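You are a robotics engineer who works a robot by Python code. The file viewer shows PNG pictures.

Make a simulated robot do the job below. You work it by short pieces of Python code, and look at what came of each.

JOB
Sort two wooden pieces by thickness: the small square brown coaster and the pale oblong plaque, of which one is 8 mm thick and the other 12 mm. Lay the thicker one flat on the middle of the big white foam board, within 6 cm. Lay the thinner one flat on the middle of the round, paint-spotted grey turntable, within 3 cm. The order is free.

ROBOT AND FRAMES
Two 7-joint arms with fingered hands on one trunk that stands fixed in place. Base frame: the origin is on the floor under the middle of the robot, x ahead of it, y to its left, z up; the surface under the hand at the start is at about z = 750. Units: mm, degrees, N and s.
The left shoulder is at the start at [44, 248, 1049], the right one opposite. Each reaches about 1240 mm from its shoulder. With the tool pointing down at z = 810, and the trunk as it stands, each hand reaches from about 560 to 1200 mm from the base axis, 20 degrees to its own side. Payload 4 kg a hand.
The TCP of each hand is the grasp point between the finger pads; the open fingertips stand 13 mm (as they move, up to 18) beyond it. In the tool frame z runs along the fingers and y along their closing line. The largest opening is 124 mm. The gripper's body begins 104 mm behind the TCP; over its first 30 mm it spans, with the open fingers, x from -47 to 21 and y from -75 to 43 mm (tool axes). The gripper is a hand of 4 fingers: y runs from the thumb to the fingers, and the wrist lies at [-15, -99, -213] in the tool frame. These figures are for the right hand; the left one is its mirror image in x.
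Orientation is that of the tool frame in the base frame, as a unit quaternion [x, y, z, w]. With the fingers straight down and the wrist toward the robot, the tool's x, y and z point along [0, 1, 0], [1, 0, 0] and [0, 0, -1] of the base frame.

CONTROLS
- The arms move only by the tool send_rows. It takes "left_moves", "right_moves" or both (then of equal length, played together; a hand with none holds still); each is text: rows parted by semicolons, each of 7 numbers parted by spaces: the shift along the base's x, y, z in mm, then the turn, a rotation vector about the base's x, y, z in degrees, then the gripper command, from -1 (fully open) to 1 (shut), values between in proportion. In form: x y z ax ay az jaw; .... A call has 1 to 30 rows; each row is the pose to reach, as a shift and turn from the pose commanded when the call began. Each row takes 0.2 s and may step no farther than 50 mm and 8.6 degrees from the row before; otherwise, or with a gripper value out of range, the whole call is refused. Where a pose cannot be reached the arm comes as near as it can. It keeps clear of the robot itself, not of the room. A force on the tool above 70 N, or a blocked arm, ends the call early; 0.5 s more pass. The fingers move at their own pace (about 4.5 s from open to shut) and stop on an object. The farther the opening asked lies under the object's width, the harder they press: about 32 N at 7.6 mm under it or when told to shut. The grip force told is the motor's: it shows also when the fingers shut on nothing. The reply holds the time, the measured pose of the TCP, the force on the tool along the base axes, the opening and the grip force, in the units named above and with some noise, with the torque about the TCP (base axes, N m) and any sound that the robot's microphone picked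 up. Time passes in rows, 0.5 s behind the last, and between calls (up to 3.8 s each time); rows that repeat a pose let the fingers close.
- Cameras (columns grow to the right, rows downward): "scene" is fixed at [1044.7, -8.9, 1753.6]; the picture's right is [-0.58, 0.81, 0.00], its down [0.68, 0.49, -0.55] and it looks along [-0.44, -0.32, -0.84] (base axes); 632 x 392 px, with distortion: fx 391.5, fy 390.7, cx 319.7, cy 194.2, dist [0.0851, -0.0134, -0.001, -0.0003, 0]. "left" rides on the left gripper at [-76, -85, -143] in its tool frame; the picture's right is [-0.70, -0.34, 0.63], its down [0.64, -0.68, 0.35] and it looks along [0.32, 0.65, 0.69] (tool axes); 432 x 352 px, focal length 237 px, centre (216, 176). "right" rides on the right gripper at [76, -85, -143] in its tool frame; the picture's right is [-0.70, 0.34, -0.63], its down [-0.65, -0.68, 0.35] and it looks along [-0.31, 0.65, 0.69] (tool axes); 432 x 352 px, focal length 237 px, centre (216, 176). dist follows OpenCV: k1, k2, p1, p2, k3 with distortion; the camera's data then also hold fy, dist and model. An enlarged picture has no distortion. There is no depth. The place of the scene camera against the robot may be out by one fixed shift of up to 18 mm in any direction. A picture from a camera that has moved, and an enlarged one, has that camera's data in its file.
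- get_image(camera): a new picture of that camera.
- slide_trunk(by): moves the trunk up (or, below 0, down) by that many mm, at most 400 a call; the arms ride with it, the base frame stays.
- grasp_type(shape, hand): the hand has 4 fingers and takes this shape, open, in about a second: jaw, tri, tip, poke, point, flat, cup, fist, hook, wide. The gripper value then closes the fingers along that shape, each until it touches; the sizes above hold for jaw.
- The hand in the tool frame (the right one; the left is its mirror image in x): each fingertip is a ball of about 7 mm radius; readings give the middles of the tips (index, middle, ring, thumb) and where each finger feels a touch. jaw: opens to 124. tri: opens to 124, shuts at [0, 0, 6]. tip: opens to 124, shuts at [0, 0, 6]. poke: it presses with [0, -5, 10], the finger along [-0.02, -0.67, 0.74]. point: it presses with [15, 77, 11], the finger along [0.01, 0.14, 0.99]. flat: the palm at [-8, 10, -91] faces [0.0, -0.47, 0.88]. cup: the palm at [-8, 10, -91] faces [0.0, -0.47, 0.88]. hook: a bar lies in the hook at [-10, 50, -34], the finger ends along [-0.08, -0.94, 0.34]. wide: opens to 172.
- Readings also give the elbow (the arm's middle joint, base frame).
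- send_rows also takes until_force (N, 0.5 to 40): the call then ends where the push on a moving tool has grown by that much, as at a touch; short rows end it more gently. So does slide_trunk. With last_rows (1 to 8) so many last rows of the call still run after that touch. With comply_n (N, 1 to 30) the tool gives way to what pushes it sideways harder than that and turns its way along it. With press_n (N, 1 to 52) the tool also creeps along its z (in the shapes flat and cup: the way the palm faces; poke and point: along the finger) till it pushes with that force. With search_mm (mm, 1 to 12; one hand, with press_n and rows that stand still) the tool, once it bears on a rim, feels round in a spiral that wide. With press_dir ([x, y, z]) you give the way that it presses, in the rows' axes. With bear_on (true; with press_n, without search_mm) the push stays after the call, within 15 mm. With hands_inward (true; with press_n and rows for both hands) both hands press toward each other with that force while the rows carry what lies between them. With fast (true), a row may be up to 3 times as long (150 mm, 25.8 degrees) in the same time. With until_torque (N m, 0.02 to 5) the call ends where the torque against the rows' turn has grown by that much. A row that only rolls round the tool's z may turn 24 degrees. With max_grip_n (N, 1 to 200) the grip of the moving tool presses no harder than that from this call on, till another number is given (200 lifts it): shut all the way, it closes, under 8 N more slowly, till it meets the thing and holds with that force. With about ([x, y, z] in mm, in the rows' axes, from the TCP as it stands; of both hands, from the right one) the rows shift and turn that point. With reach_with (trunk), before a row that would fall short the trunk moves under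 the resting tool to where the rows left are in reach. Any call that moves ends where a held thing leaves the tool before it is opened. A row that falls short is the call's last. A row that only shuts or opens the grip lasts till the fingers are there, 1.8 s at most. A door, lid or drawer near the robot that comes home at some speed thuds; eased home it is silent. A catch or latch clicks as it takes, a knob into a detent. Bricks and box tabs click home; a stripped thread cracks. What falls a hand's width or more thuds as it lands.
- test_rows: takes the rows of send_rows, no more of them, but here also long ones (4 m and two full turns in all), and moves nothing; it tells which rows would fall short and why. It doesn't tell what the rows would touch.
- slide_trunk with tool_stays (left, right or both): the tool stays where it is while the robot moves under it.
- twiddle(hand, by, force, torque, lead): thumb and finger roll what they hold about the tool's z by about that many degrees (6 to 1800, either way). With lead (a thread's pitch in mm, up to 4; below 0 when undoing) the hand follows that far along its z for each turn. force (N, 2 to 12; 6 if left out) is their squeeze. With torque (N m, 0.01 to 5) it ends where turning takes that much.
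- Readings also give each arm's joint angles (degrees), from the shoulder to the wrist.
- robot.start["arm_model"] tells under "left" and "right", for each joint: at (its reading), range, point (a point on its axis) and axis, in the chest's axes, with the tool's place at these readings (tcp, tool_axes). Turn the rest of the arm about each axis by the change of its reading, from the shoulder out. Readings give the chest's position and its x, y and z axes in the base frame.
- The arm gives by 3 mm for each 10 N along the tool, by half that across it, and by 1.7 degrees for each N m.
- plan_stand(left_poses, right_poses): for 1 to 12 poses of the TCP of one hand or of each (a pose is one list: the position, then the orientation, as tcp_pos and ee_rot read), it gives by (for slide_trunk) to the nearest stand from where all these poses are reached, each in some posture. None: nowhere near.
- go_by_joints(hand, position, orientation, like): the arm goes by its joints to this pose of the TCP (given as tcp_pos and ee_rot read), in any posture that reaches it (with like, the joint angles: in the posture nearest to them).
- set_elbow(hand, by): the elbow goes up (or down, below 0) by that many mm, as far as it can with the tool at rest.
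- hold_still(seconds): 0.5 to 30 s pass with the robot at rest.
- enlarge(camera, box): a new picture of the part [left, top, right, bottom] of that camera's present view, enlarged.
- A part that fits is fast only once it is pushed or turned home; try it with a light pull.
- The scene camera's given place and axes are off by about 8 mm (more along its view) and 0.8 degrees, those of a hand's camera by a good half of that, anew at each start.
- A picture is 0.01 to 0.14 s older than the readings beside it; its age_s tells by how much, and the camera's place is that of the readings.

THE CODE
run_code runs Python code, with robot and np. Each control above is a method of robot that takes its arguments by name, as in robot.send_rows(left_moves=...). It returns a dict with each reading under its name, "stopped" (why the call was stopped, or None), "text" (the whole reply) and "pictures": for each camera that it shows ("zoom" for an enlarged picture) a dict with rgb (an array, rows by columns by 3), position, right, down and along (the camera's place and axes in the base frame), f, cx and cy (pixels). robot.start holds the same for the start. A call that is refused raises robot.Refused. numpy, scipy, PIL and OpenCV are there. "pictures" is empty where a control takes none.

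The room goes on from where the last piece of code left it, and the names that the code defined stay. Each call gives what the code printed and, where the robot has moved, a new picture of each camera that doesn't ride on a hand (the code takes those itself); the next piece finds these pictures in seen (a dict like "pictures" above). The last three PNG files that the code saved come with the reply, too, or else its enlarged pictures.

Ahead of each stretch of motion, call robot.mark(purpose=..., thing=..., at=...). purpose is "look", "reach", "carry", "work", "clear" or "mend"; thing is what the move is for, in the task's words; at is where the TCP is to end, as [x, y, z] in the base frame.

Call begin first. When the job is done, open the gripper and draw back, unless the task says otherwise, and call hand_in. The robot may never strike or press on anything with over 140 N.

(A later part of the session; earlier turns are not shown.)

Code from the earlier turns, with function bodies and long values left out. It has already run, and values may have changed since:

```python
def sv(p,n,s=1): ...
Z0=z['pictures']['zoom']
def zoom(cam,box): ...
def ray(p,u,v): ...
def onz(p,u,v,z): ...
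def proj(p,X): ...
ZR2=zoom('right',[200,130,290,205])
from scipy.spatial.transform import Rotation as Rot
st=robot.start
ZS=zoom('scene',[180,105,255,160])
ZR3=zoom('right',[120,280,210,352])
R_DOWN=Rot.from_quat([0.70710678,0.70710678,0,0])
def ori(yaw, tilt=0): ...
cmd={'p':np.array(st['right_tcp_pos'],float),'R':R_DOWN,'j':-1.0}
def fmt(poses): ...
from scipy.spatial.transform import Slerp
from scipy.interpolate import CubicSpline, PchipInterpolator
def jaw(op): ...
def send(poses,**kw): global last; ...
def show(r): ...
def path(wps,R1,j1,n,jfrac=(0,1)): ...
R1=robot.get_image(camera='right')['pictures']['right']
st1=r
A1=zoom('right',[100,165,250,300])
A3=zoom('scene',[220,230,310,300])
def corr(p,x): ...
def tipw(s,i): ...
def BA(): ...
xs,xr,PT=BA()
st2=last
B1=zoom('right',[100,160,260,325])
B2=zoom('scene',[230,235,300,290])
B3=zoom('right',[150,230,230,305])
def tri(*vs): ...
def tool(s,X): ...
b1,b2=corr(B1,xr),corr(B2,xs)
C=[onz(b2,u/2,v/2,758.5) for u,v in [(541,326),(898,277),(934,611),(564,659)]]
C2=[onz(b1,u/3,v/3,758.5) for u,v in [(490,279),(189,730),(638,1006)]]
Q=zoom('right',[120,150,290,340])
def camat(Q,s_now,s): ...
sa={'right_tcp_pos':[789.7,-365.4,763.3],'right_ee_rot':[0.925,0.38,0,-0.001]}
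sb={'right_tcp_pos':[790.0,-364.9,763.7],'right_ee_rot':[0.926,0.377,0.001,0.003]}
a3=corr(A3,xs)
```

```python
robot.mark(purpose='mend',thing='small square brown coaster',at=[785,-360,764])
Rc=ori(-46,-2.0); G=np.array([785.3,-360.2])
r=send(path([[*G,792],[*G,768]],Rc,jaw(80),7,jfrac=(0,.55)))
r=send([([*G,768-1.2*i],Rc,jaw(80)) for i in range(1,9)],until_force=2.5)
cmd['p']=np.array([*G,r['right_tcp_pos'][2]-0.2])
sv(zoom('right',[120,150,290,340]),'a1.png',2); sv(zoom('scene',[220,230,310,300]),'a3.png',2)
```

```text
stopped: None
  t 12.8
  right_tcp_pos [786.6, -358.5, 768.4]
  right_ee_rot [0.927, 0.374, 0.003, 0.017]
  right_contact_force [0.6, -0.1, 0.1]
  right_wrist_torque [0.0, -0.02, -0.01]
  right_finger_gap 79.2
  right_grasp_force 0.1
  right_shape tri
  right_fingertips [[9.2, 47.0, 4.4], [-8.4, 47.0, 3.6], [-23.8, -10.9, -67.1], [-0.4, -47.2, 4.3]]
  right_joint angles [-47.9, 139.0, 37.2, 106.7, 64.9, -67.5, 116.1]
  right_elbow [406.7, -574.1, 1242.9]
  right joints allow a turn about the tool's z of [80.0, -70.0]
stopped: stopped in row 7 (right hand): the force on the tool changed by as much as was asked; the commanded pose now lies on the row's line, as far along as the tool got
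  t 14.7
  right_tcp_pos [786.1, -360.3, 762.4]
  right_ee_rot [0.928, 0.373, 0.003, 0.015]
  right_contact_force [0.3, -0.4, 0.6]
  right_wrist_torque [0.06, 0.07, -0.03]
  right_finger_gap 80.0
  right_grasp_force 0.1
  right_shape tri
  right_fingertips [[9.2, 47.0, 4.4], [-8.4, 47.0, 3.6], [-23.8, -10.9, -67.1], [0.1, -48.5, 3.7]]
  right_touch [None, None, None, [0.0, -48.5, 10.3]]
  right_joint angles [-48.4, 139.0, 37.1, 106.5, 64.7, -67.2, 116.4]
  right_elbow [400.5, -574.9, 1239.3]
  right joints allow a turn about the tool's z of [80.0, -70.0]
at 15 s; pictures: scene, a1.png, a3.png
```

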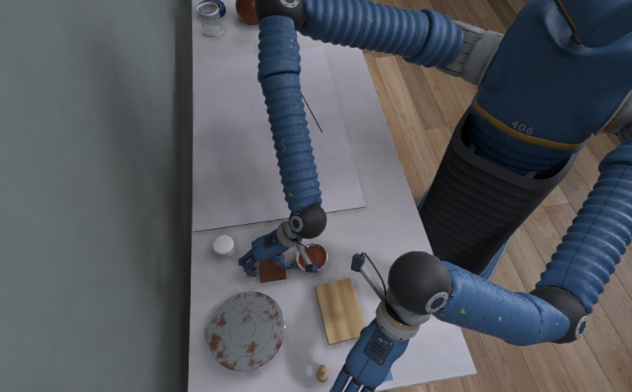

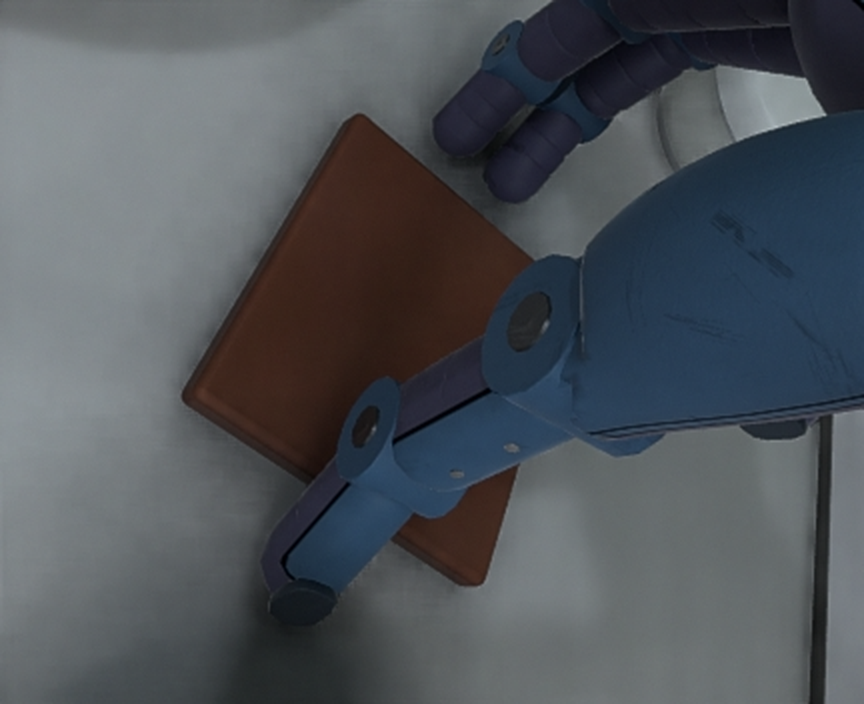

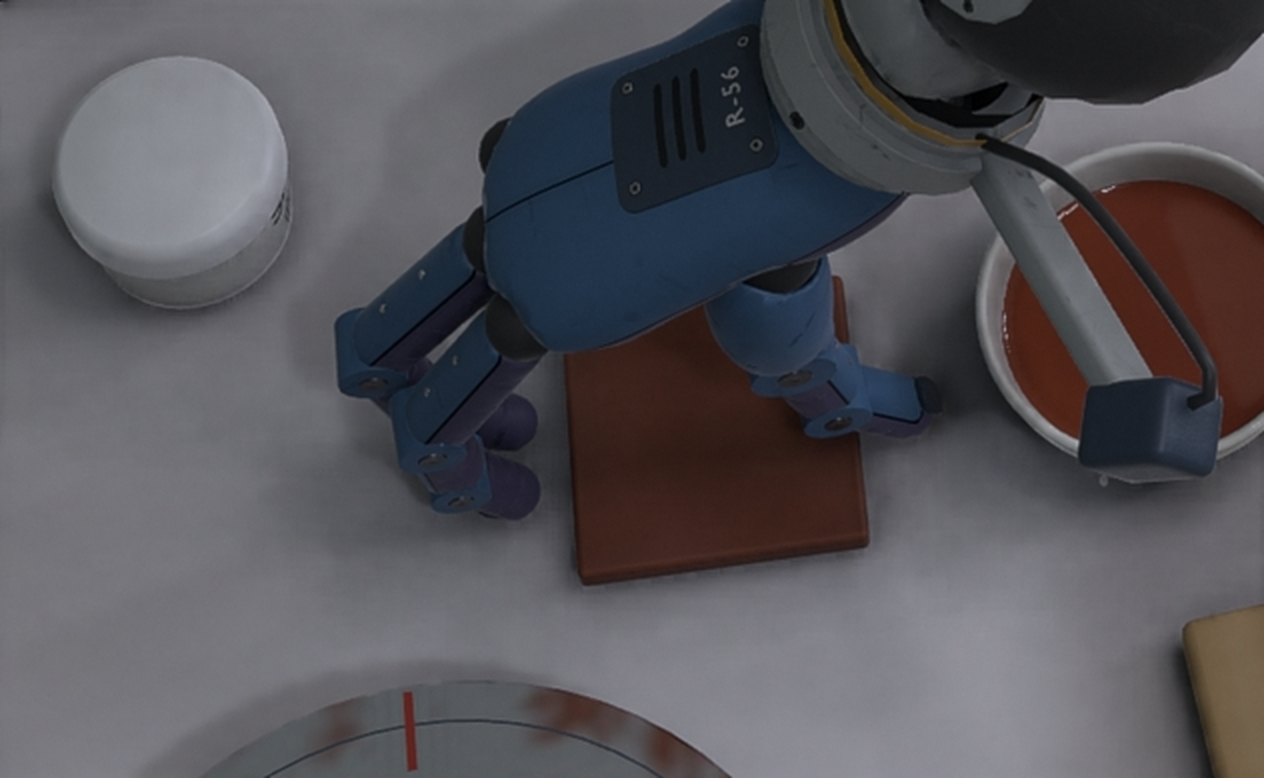

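```python
p=cmd['p'].copy()
r=send([(p,Rc,jaw(o)) for o in (72,60,60,60,60)],max_grip_n=4)
G1=zoom('right',[120,150,290,340]); sv(G1,'a1.png',2); G2=zoom('scene',[220,230,310,300]); sv(G2,'a3.png',2); st3=r
```

```text
stopped: None
  t 16.5
  right_tcp_pos [786.3, -359.7, 764.0]
  right_ee_rot [0.928, 0.373, 0.003, 0.014]
  right_contact_force [0.1, 1.1, 2.8]
  right_mean force [-0.57, 0.69, 2.47]
  right_wrist_torque [0.13, 0.06, -0.04]
  right_finger_gap 71.2
  right_grasp_force 4.4
  right_shape tri
  right_fingertips [[8.0, 41.3, 4.8], [-8.3, 41.4, 5.1], [-24.0, -7.4, -76.1], [-0.3, -43.9, 4.9]]
  right_touch [[8.5, 35.8, 5.8], [-8.3, 34.4, 6.5], None, [-0.4, -40.7, 8.0]]
  right_joint angles [-48.3, 139.0, 37.2, 106.6, 64.8, -67.1, 116.3]
  right_elbow [404.5, -573.4, 1238.2]
  right joints allow a turn about the tool's z of [80.0, -70.0]
at 17 s; pictures: scene, a1.png, a3.png
```

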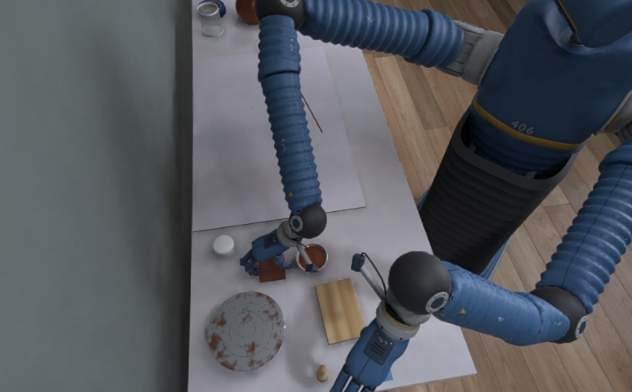

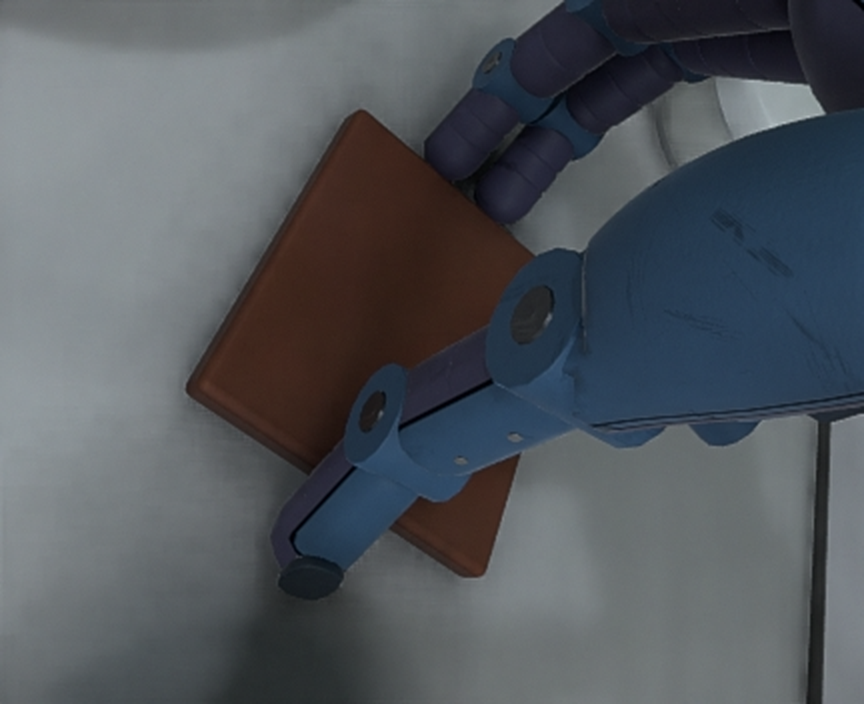

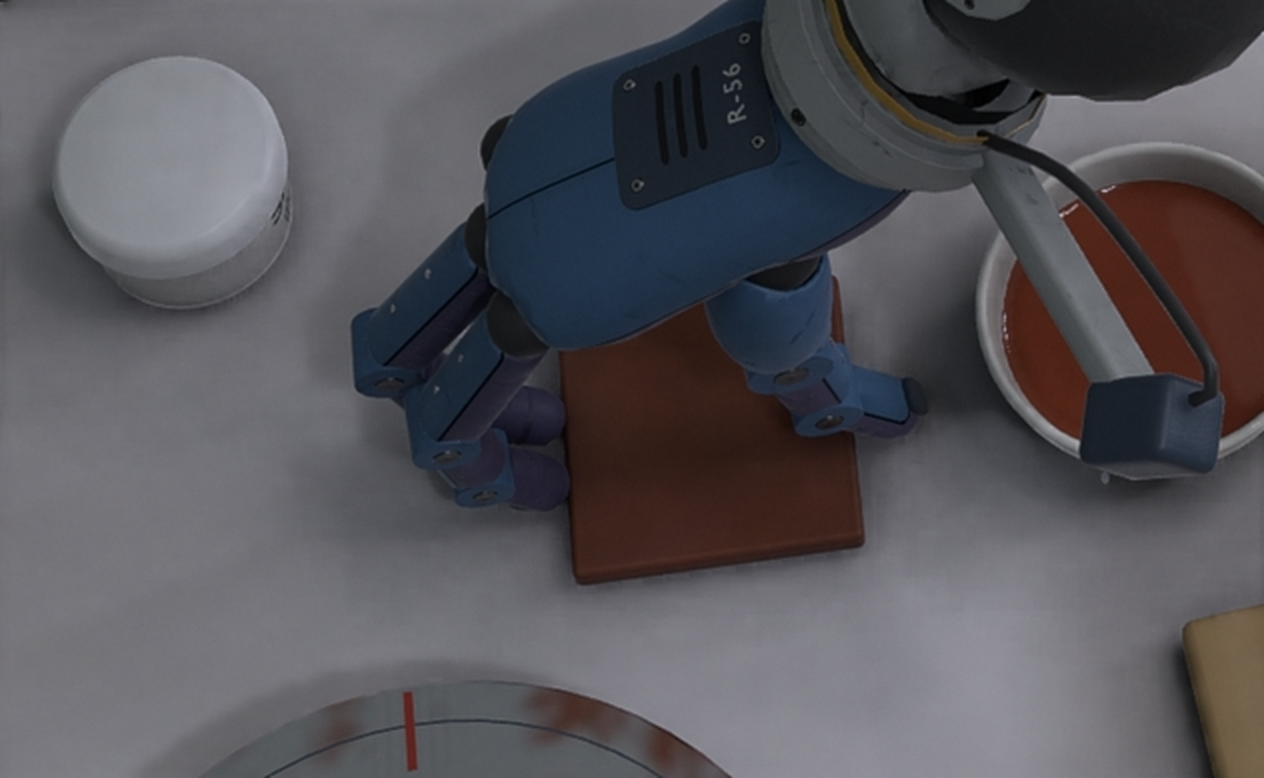

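```python
robot.mark(purpose='carry',thing='small square brown coaster (the thinner piece) to the turntable',at=[948,-297.5,816])
p=cmd['p'].copy()
r=send([(p+[0,0,d],Rc,jaw(60)) for d in (1.2,2.6,4.2,6,8)])
G3=zoom('right',[120,150,290,340]); sv(G3,'a1.png',2); G4=zoom('scene',[220,230,310,300]); sv(G4,'a3.png',2); st4=r
```

```text
stopped: None
  t 18.0
  right_tcp_pos [787.2, -360.3, 771.2]
  right_ee_rot [0.928, 0.372, 0.003, 0.015]
  right_contact_force [0.1, -0.2, 1.5]
  right_wrist_torque [0.02, 0.05, 0.01]
  right_finger_gap 64.2
  right_grasp_force 4.1
  right_shape tri
  right_fingertips [[8.1, 37.8, 5.1], [-8.9, 39.4, 5.0], [-24.0, -7.4, -76.1], [-0.2, -41.5, 6.5]]
  right_touch [[8.6, 33.6, 5.8], [-9.0, 33.0, 5.5], None, [0.1, -36.5, 11.7]]
  right_joint angles [-47.6, 138.9, 37.2, 106.8, 65.2, -67.5, 116.0]
  right_elbow [399.9, -572.6, 1246.0]
  right joints allow a turn about the tool's z of [80.0, -70.0]
at 18 s; pictures: scene, a1.png, a3.png
```

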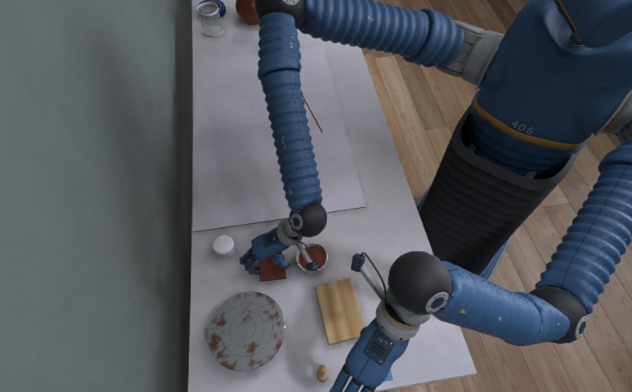

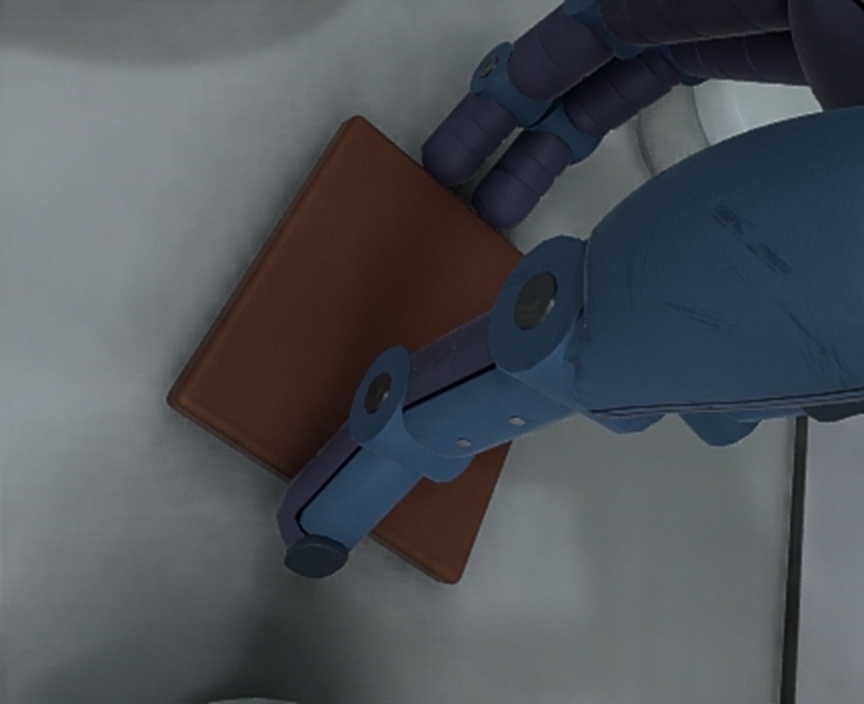

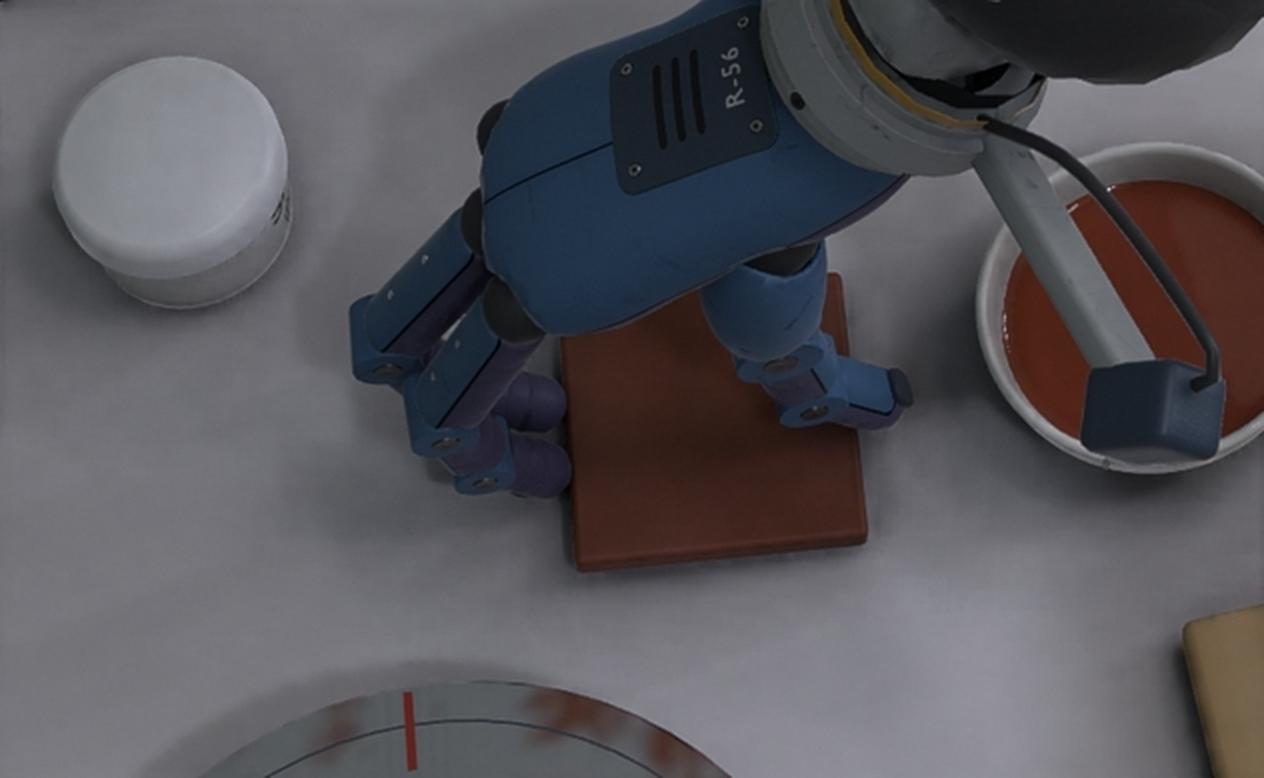

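```python
r=robot.hold_still(seconds=1.0); show(r); print(r['left_mean force'] if 'left_mean force' in r else '')
G5=zoom('right',[120,150,290,340]); sv(G5,'a1.png',2); st5=r
```

```text
stopped: None
  t 19.0
  right_tcp_pos [786.1, -359.7, 771.4]
  right_ee_rot [0.928, 0.373, 0.003, 0.015]
  right_contact_force [1.2, -0.3, 1.9]
  right_mean force [0.01, -0.06, 2.73]
  right_wrist_torque [0.06, 0.04, 0.0]
  right_finger_gap 58.4
  right_grasp_force 0.0
  right_shape tri
  right_fingertips [[8.7, 35.8, 3.2], [-8.6, 35.3, 4.4], [-23.5, -10.0, -71.6], [-1.0, -37.0, 6.0]]
  right_touch [None, None, None, [-1.5, -36.7, 13.4]]
  right_joint angles [-47.6, 138.9, 37.2, 106.8, 65.4, -67.5, 115.8]
  right_elbow [399.9, -572.6, 1246.0]
[0.06, -0.09, 0.25]
at 19 s; pictures: scene, a1.png
```

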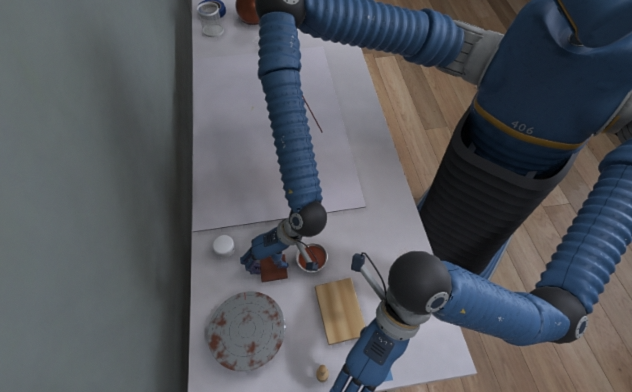

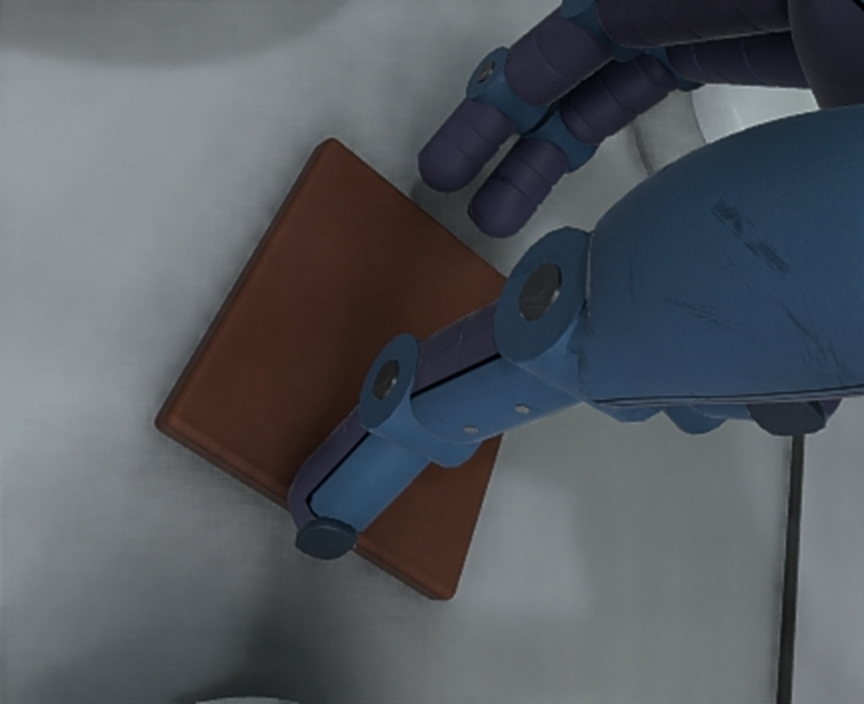

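```python
z0c=corr(Z0,xs); r1c=corr(R1,xr)
for h in (775,780,785,790,795):
    c=onz(z0c,341,103,h); print(h,c,np.linalg.norm(onz(z0c,306.5,103,h)-c),[np.linalg.norm(onz(r1c,u/2,v/2,h)-c).round(1) for u,v in[(125,702),(230,661),(305,702)]])
g5=corr(G5,xr); Cc=[onz(g5,u/2,v/2,758.4) for u,v in[(332,134),(159,420),(452,598)]]; print(Cc,(Cc[0]+Cc[2])/2,np.degrees(np.arctan2(*(Cc[0]-Cc[1])[1::-1])))
def uv(yaw):
    a=np.radians(yaw); return np.array([np.cos(a),np.sin(a),0]),np.array([-np.sin(a),np.cos(a),0])
def ori2(yaw,tilt,roll): return Rot.from_rotvec(uv(yaw)[0]*roll,degrees=True)*ori(yaw,tilt)
cmdL={'p':np.array(st['left_tcp_pos'],float),'R':R_DOWN,'j':-1.0}
def fmt2(poses,c):
    return '; '.join(' '.join('%.2f'%x for x in (*(np.array(p)-c['p']),*(R*c['R'].inv()).as_rotvec(degrees=True)))+' %.3f'%j for p,R,j in poses)
tL=np.array([-15,76,4.]); tR=np.array([0,0,5.5])
def pair(C,yaw,half,RL,RR):
    u,v=uv(yaw); C=np.array(C,float)
    return (C+v*half-RL.apply(tL),RL,-1),(C-v*half-RR.apply(tR),RR,jaw(30))
RL=ori2(-46,8,-20); RR=ori2(-46,2,25)
seq=[pair([782,-357,810],-46,60,RL,RR),pair([782,-357,758],-46,42,RL,RR),pair([782,-357,835],-46,42,RL,RR),pair([948,-297,835],-46,42,RL,RR),pair([948,-297,810],-46,42,RL,RR)]
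print(robot.test_rows(left_moves=fmt2([s[0] for s in seq],cmdL),right_moves=fmt2([s[1] for s in seq],cmd))['text'])
print(robot.test_rows(right_moves=fmt2([s[1] for s in seq],cmd))['text'])
print(seq[1][0][0],seq[1][1][0])
```

```text
775 [ 703.24 -286.84  775.  ] 42.94716474114713 [np.float64(42.5), np.float64(43.7), np.float64(44.1)]
780 [ 704.96 -285.45  780.  ] 42.72877973465219 [np.float64(41.7), np.float64(43.2), np.float64(43.5)]
785 [ 706.68 -284.06  785.  ] 42.51039472815706 [np.float64(40.9), np.float64(42.6), np.float64(42.8)]
790 [ 708.4  -282.68  790.  ] 42.29200972166206 [np.float64(40.1), np.float64(42.0), np.float64(42.2)]
795 [ 710.12 -281.29  795.  ] 42.07362471516711 [np.float64(39.4), np.float64(41.4), np.float64(41.6)]
[array([ 829.97, -359.12,  758.4 ]), array([ 782.22, -309.03,  758.4 ]), array([ 733.33, -358.46,  758.4 ])] [ 781.65 -358.79  758.4 ] -46.37350626706861
every row is in reach
left fingertips at the last pose, as now bent (base frame): [[978.0, -257.0, 809.0], [989.0, -246.0, 803.0], [1003.0, -235.0, 802.0], [894.0, -148.0, 828.0]]
right fingertips at the last pose, as now bent (base frame): [[950.0, -347.0, 814.0], [938.0, -358.0, 807.0], [875.0, -357.0, 868.0], [892.0, -300.0, 810.0]]
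every row is in reach
right fingertips at the last pose, as now bent (base frame): [[950.0, -347.0, 814.0], [938.0, -358.0, 807.0], [875.0, -357.0, 868.0], [892.0, -300.0, 810.0]]
[ 774.03 -260.84  766.53] [ 750.25 -387.93  762.98]
at 19 s; pictures: scene
```

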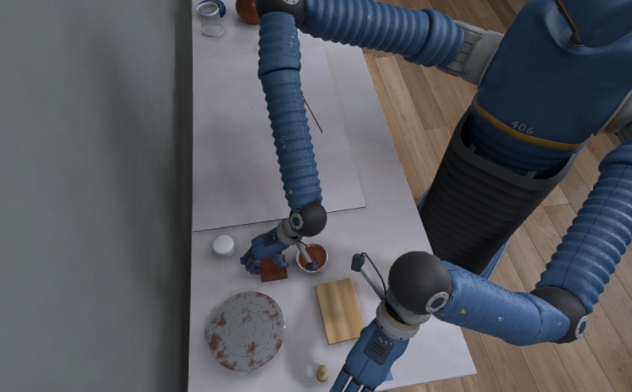

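```python
for (tl,rl,yl) in [(8,-20,0),(15,-35,0),(20,-45,0),(20,-45,-15)]:
  for yawE in (-40,-25):
    def pp(C,yaw): return pair(C,yaw,82,ori2(yaw+yl,tl,rl),ori2(yaw,2,25))
    seq2=seq+[pp([900,-270,850],-44),pp([767,-148,800],-40),pp([767,-148,758],-40),pp([767,-148,810],-40),pp([560,-400,810],(yawE-40)/2),pp([400,-640,790],yawE),pp([385,-680,764],yawE),pp([381,-695,764],yawE),pp([379,-710,764],yawE)]
    print((tl,rl,yl,yawE),robot.test_rows(left_moves=fmt2([s[0] for s in seq2],cmdL),right_moves=fmt2([s[1] for s in seq2],cmd))['text'].split('left fingertips')[0])
```

```text
(8, -20, 0, -40) left hand would fall short: row 14 (row 14: the arm would meet the robot's body; short by 13.0 mm and 0.0 degrees; no clear posture reaches the last pose from here; it does with the tool turned by [-18.0, -22.0, 10.0] degrees about the base axes; with reach_with the robot looks for a place from which the rows are in reach)

(8, -20, 0, -25) left hand would fall short: row 12, 13, 14 (row 12: the arm would meet the robot's body; short by 6.0 mm and 0.0 degrees; no clear posture reaches the last pose from here; it does with the tool turned by [-13.0, 7.0, 2.0] degrees about the base axes; with reach_with the robot looks for a place from which the rows are in reach)

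(15, -35, 0, -40) every row is in reach

(15, -35, 0, -25) every row is in reach

(20, -45, 0, -40) left hand would fall short: row 6 (row 6: the arm is stretched; short by 28.0 mm and 10.0 degrees; another posture of the arm reaches the last pose; with reach_with the robot looks for a place from which the rows are in reach)

(20, -45, 0, -25) left hand would fall short: row 6 (row 6: the arm is stretched; short by 28.0 mm and 10.0 degrees; another posture of the arm reaches the last pose; with reach_with the robot looks for a place from which the rows are in reach)

(20, -45, -15, -40) left hand would fall short: row 6, 7 (row 6: the arm is stretched; short by 57.0 mm and 24.0 degrees; another posture of the arm reaches the last pose; with reach_with the robot looks for a place from which the rows are in reach)

(20, -45, -15, -25) left hand would fall short: row 6, 7 (row 6: the arm is stretched; short by 57.0 mm and 24.0 degrees; another posture of the arm reaches the last pose; with reach_with the robot looks for a place from which the rows are in reach)
at 19 s; pictures: scene
```

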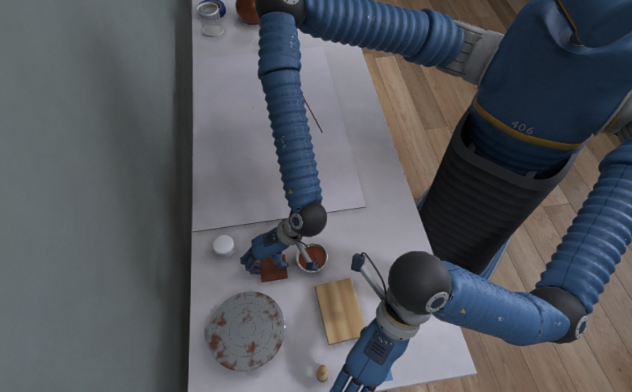

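```python
def show2(r):
    print('stopped:',r['stopped'],' t',r.get('t'))
    for k,v in r.items():
        if (k.startswith('right') or k.startswith('left') or 'sound' in k) and not any(s in k for s in('shape','allow','elbow')): print(' ',k,v)
def send2(Lp,Rp,**kw):
    global last
    r=robot.send_rows(left_moves=fmt2(Lp,cmdL),right_moves=fmt2(Rp,cmd),**kw)
    for c,P_ in((cmdL,Lp),(cmd,Rp)):
        p,R,j=P_[-1]; c.update(p=np.array(p,float),R=R,j=j)
    last=r; show2(r); return r
def path2(c,wps,R1,j1,n,jfrac=(0,1),rfrac=(0,1),off=np.zeros(3)):
    # waypoints are of the tool point `off`
    pts=np.array([c['p']+c['R'].apply(off)]+[np.array(w,float) for w in wps])
    s=np.r_[0,np.cumsum(np.linalg.norm(np.diff(pts,axis=0),axis=1)+1e-6)]; s/=s[-1]
    f=PchipInterpolator(s,pts); sl=Slerp([0,1],Rot.concatenate([c['R'],R1])); out=[]
    for i in range(1,n+1):
        t=i/n; w=min(1,t*t*(3-2*t)*0.7+0.3*t)
        a=np.clip((t-jfrac[0])/(jfrac[1]-jfrac[0]),0,1); R=sl(float(np.clip((w-rfrac[0])/(rfrac[1]-rfrac[0]),0,1)))
        out.append((f(w)-R.apply(off),R,c['j']+(j1-c['j'])*a))
    return out
CC=np.array([781.5,-359.2,0]); YC=-46.3; u,v=uv(YC); ez=np.array([0,0,1.])
RL=ori2(YC,10,-20); RR=ori2(YC,2,25)
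robot.mark(purpose='mend',thing='small square brown coaster (grip anew between both hands)',at=[746,-393,763])
r=robot.grasp_type(shape='point',hand='left'); print(r['left_fingertips'],r['left_finger_gap'])
tL=np.array(r['left_fingertips'][0])
Lp=path2(cmdL,[CC+v*60+ez*815],RL,-1,12,off=tL)
Rp=path2(cmd,[[783,-362,782],CC-v*58+u*3+ez*803],RR,cmd['j'],12,rfrac=(.12,.9),off=tR)
print(robot.test_rows(left_moves=fmt2(Lp,cmdL),right_moves=fmt2(Rp,cmd))['text'])
r=send2(Lp,Rp)
sv(zoom('scene',[190,190,390,350]),'a3.png',2)
sv(robot.get_image(camera='right')['pictures']['right'],'a1.png',2); sv(robot.get_image(camera='left')['pictures']['left'],'a2.png',2)
```

```text
[[-14.5, 77.8, 3.6], [10.8, -12.2, -67.6], [23.6, -14.1, -72.7], [-22.1, 51.6, -31.9]] 0.0
every row is in reach
left fingertips at the last pose, as now bent (base frame): [[824.0, -317.0, 816.0], [810.0, -226.0, 889.0], [820.0, -214.0, 890.0], [815.0, -298.0, 857.0]]
right fingertips at the last pose, as now bent (base frame): [[774.0, -423.0, 806.0], [762.0, -434.0, 800.0], [699.0, -432.0, 859.0], [715.0, -373.0, 804.0]]
stopped: stopped in row 1 (right hand): the held thing left the tool; the commanded pose is now the measured one  t 21.3
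  left_tcp_pos [892.8, -39.8, 997.7]
  left_ee_rot [0.715, 0.699, -0.003, -0.004]
  left_contact_force [0.1, 0.5, -0.4]
  left_wrist_torque [-0.01, -0.03, -0.03]
  left_finger_gap 0.0
  left_grasp_force 0.1
  left_fingertips [[-14.4, 76.4, 5.5], [8.9, -10.7, -70.2], [23.9, -14.4, -76.3], [-19.6, 48.3, -30.4]]
  left_joint angles [79.8, 2.1, -35.1, 80.8, 21.6, -106.6, 35.2]
  right_tcp_pos [786.6, -360.7, 772.9]
  right_ee_rot [0.927, 0.374, 0.003, 0.015]
  right_contact_force [0.5, -0.9, 0.9]
  right_wrist_torque [-0.02, -0.01, -0.01]
  right_finger_gap 60.3
  right_grasp_force 0.1
  right_fingertips [[8.2, 36.3, 5.1], [-9.2, 36.9, 3.7], [-24.7, -10.2, -66.7], [0.6, -38.7, 6.0]]
  right_joint angles [-47.5, 138.9, 37.2, 106.8, 65.3, -67.6, 115.8]
at 21 s; pictures: scene, a3.png, a1.png, a2.png
```

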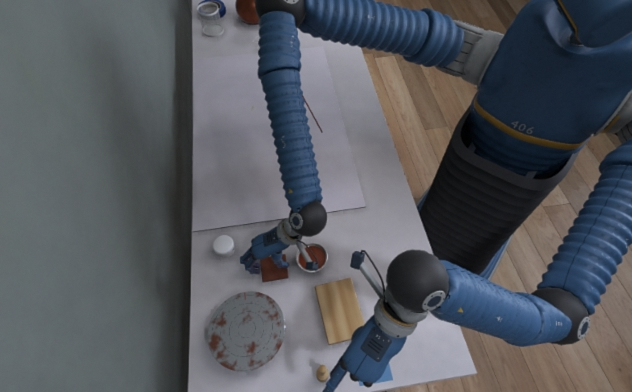

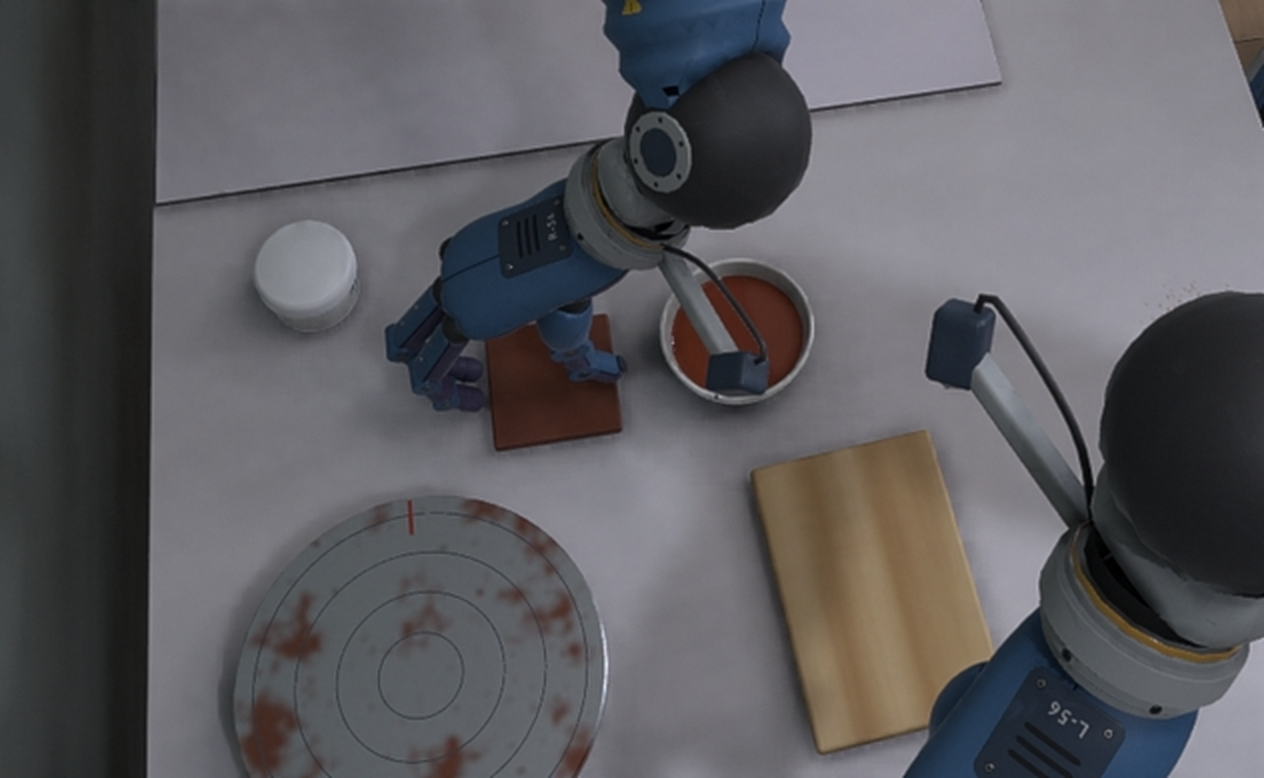

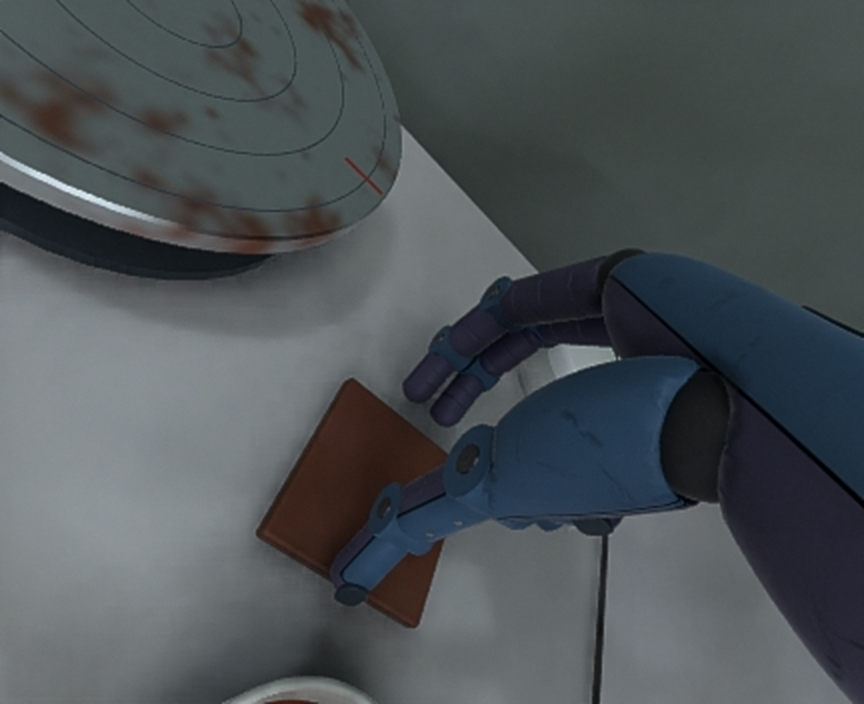

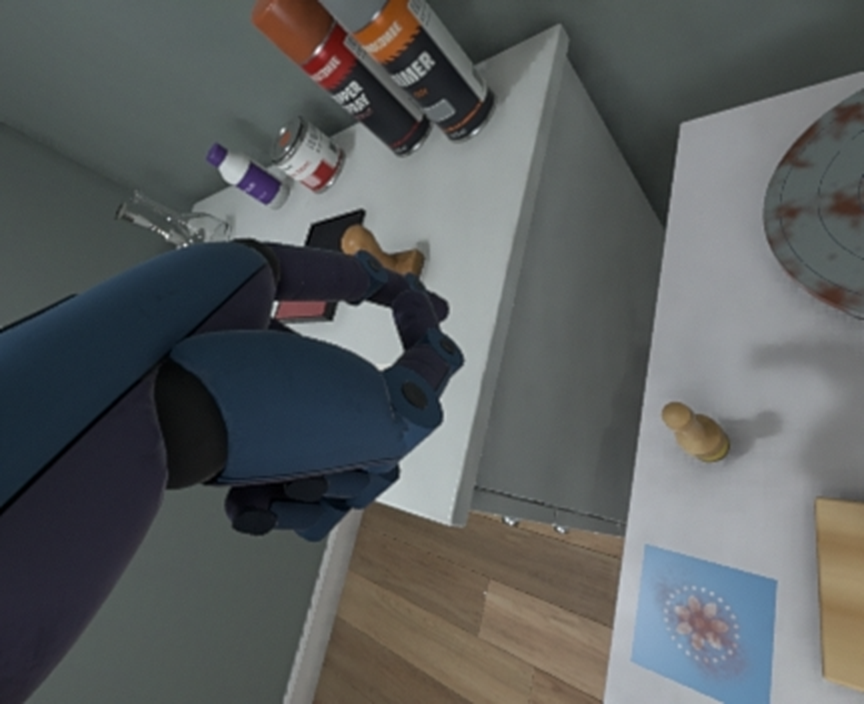

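```python
def sync(r):
    cmd['p']=np.array(r['right_tcp_pos']); cmd['R']=Rot.from_quat(r['right_ee_rot'])
    cmdL['p']=np.array(r['left_tcp_pos']); cmdL['R']=Rot.from_quat(r['left_ee_rot'])
sync(last); tL=np.array([-14.5,77,4.5])
Lp=path2(cmdL,[CC+v*60+ez*815],RL,-1,12,off=tL)
Rp=path2(cmd,[[783,-362,782],CC-v*58+u*3+ez*803],RR,jaw(75),12,rfrac=(.12,.9),jfrac=(.2,1),off=tR)
r=send2(Lp,Rp)
if r['stopped'] is None:
    r=robot.grasp_type(shape='tip',hand='right'); cmd['j']=-1; last=r; print(r['right_fingertips'])
st6=r
H1=zoom('scene',[200,200,370,330]); sv(H1,'a3.png',2)
H2=robot.get_image(camera='right')['pictures']['right']; sv(H2,'a1.png',2); H3=robot.get_image(camera='left')['pictures']['left']; sv(H3,'a2.png',2)
```

```text
stopped: None  t 24.8
  left_tcp_pos [787.2, -248.7, 830.1]
  left_ee_rot [0.916, 0.351, -0.195, -0.015]
  left_contact_force [-0.5, 0.1, 0.3]
  left_wrist_torque [-0.01, -0.01, -0.01]
  left_finger_gap 0.0
  left_grasp_force 0.2
  left_fingertips [[-14.4, 76.4, 5.5], [8.9, -10.7, -70.2], [23.9, -14.4, -76.3], [-19.6, 48.3, -30.4]]
  left_joint angles [75.5, -1.2, -50.3, 71.8, 64.2, -85.0, 15.9]
  right_tcp_pos [739.4, -402.4, 807.3]
  right_ee_rot [0.905, 0.365, 0.196, -0.094]
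  right_contact_force [-0.5, -0.2, -0.3]
  right_wrist_torque [0.0, 0.0, -0.01]
  right_finger_gap 75.7
  right_grasp_force 0.0
  right_fingertips [[9.5, 44.6, 5.0], [-9.0, 44.8, 5.1], [-24.7, -10.2, -66.7], [-0.1, -46.4, 4.4]]
  right_joint angles [-41.9, 116.8, 37.5, 118.9, 49.7, -55.1, 125.0]
[[0.0, 68.5, 5.3], [-8.3, -8.5, -55.1], [-24.7, -10.2, -66.7], [-0.1, -69.3, 0.9]]
at 26 s; pictures: scene, a3.png, a1.png, a2.png
```

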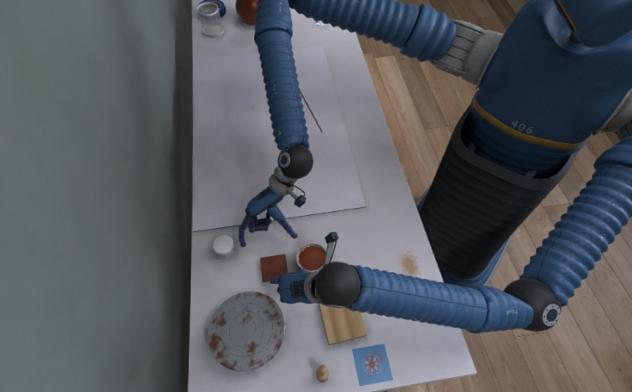

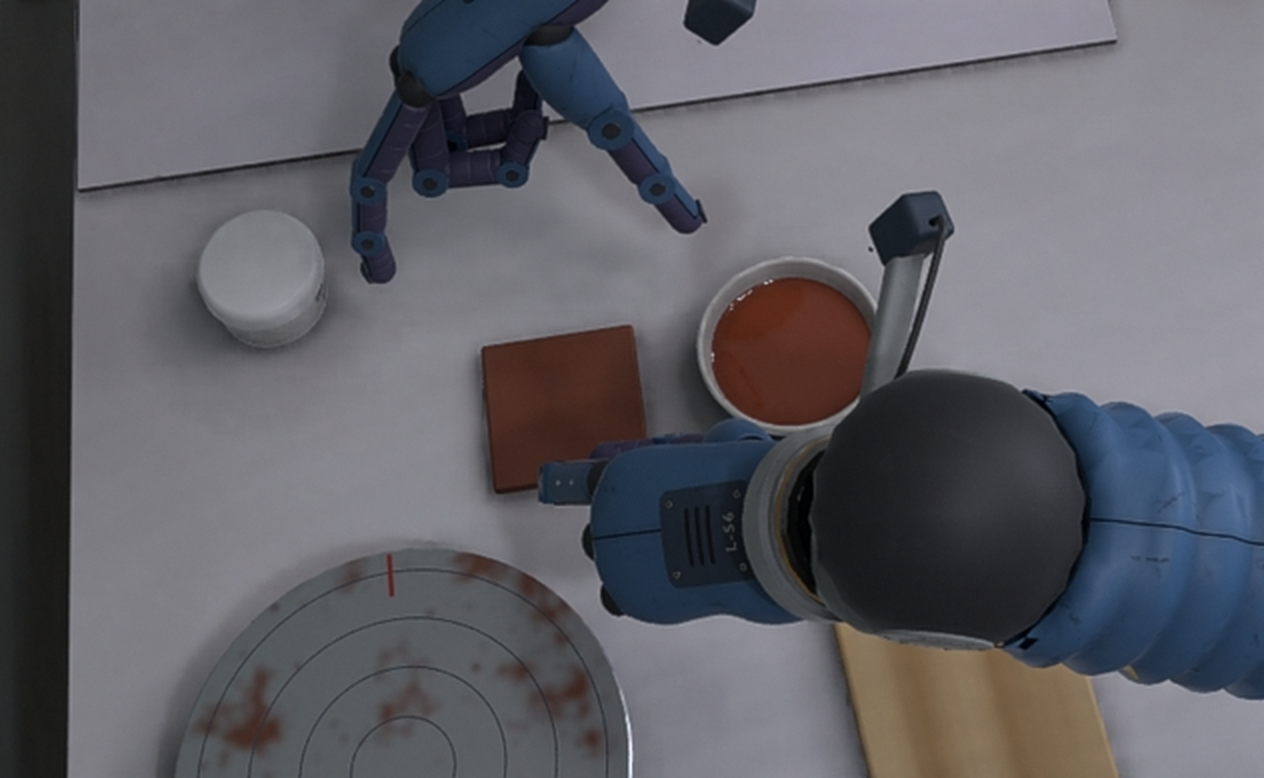

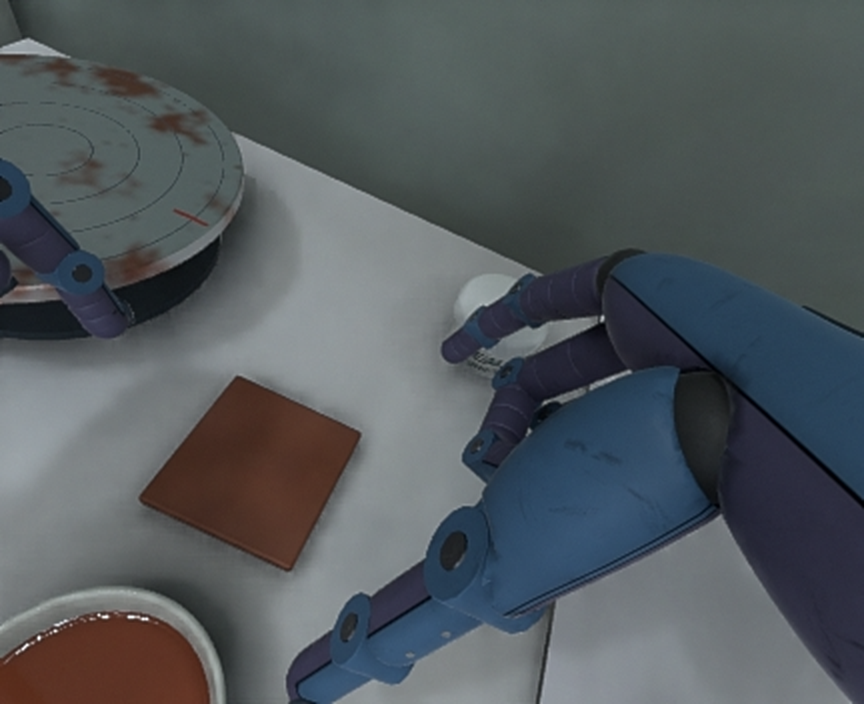

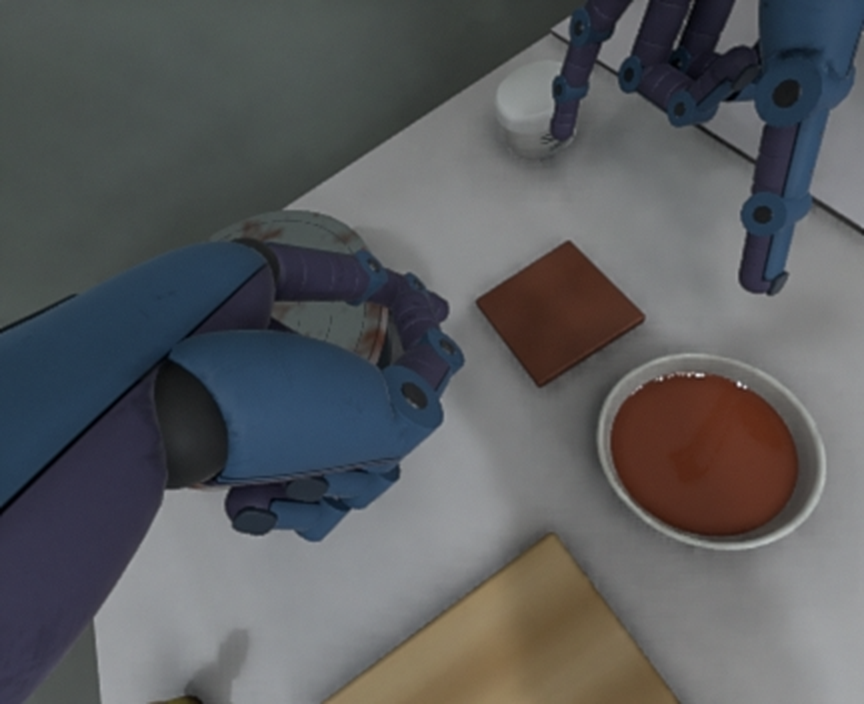

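```python
h2=corr(H2,xr); Cc=[onz(h2,a/2,b/2,758.4) for a,b in[(238,375),(362,433),(291,567),(140,496)]]; print(Cc,np.mean(Cc,0),np.degrees(np.arctan2(*(Cc[1]-Cc[2])[1::-1])))
h1=corr(H1,xs); Cs=[onz(h1,a/2,b/2,758.4) for a,b in[(481,347),(633,324),(494,487)]]; print(Cs,(Cs[1]+Cs[2])/2,np.degrees(np.arctan2(*(Cs[0]-Cs[1])[1::-1])))
def tipL(s,i=0): return np.array(s['left_tcp_pos'])+Rot.from_quat(s['left_ee_rot']).apply(s['left_fingertips'][i])
print('left tip in right cam',proj(h2,tipL(st6))*2)
def rel(X,C=None): 
    d=X-(CC if C is None else C); return np.array([d@u,d@v,X[2]]).round(1)
def tips(r): print('L',rel(tipL(r)),'Ridx',rel(tipw(r,0)),'Rth',rel(tipw(r,3)))
Lp=path2(cmdL,[CC+v*50+ez*785,CC+v*48+ez*762],RL,-1,14,off=tL)
Rp=path2(cmd,[CC-v*50+ez*785,CC-v*48+ez*762],RR,jaw(32),14,jfrac=(0,.6),off=tR)
r=send2(Lp,Rp); tips(r)
def pics(box=[200,200,370,330]):
    global H1,H2,H3
    H1=zoom('scene',box); sv(H1,'a3.png',2)
    H2=robot.get_image(camera='right')['pictures']['right']; sv(H2,'a1.png',2); H3=robot.get_image(camera='left')['pictures']['left']; sv(H3,'a2.png',2)
pics()
```

```text
[array([ 826.72, -357.54,  758.4 ]), array([ 778.92, -405.23,  758.4 ]), array([ 731.92, -357.44,  758.4 ]), array([ 779.76, -309.91,  758.4 ])] [ 779.33 -357.53  758.4 ] -45.4788465755827
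[array([ 780.6 , -406.76,  758.4 ]), array([ 731.35, -357.34,  758.4 ]), array([ 828.22, -358.84,  758.4 ])] [ 779.78 -358.09  758.4 ] -45.09458168945387
left tip in right cam [108.3  318.37]
stopped: None  t 29.0
  left_tcp_pos [778.5, -256.7, 776.5]
  left_ee_rot [0.916, 0.351, -0.195, -0.015]
  left_contact_force [-0.4, -0.1, -0.1]
  left_wrist_torque [0.01, -0.01, 0.0]
  left_finger_gap 0.0
  left_grasp_force 0.0
  left_fingertips [[-14.4, 76.4, 5.5], [8.9, -10.7, -70.2], [23.9, -14.4, -76.3], [-19.6, 48.3, -30.4]]
  left_joint angles [72.0, -1.2, -51.7, 72.2, 62.1, -82.2, 15.2]
  right_tcp_pos [745.2, -393.0, 767.4]
  right_ee_rot [0.905, 0.365, 0.196, -0.094]
  right_contact_force [0.4, 0.7, 0.0]
  right_wrist_torque [0.0, -0.05, 0.0]
  right_finger_gap 34.3
  right_grasp_force 0.0
  right_fingertips [[-0.2, 22.5, 4.9], [-8.6, -6.6, -58.1], [-24.7, -10.2, -66.7], [0.6, -27.4, 7.5]]
  right_joint angles [-46.8, 118.9, 37.6, 117.8, 45.1, -53.6, 129.9]
L [ -1.9  48.7 763.9] Ridx [ 21.7 -47.5 762.3] Rth [-28.2 -46.2 761.6]
at 29 s; pictures: scene, a3.png, a1.png, a2.png
```

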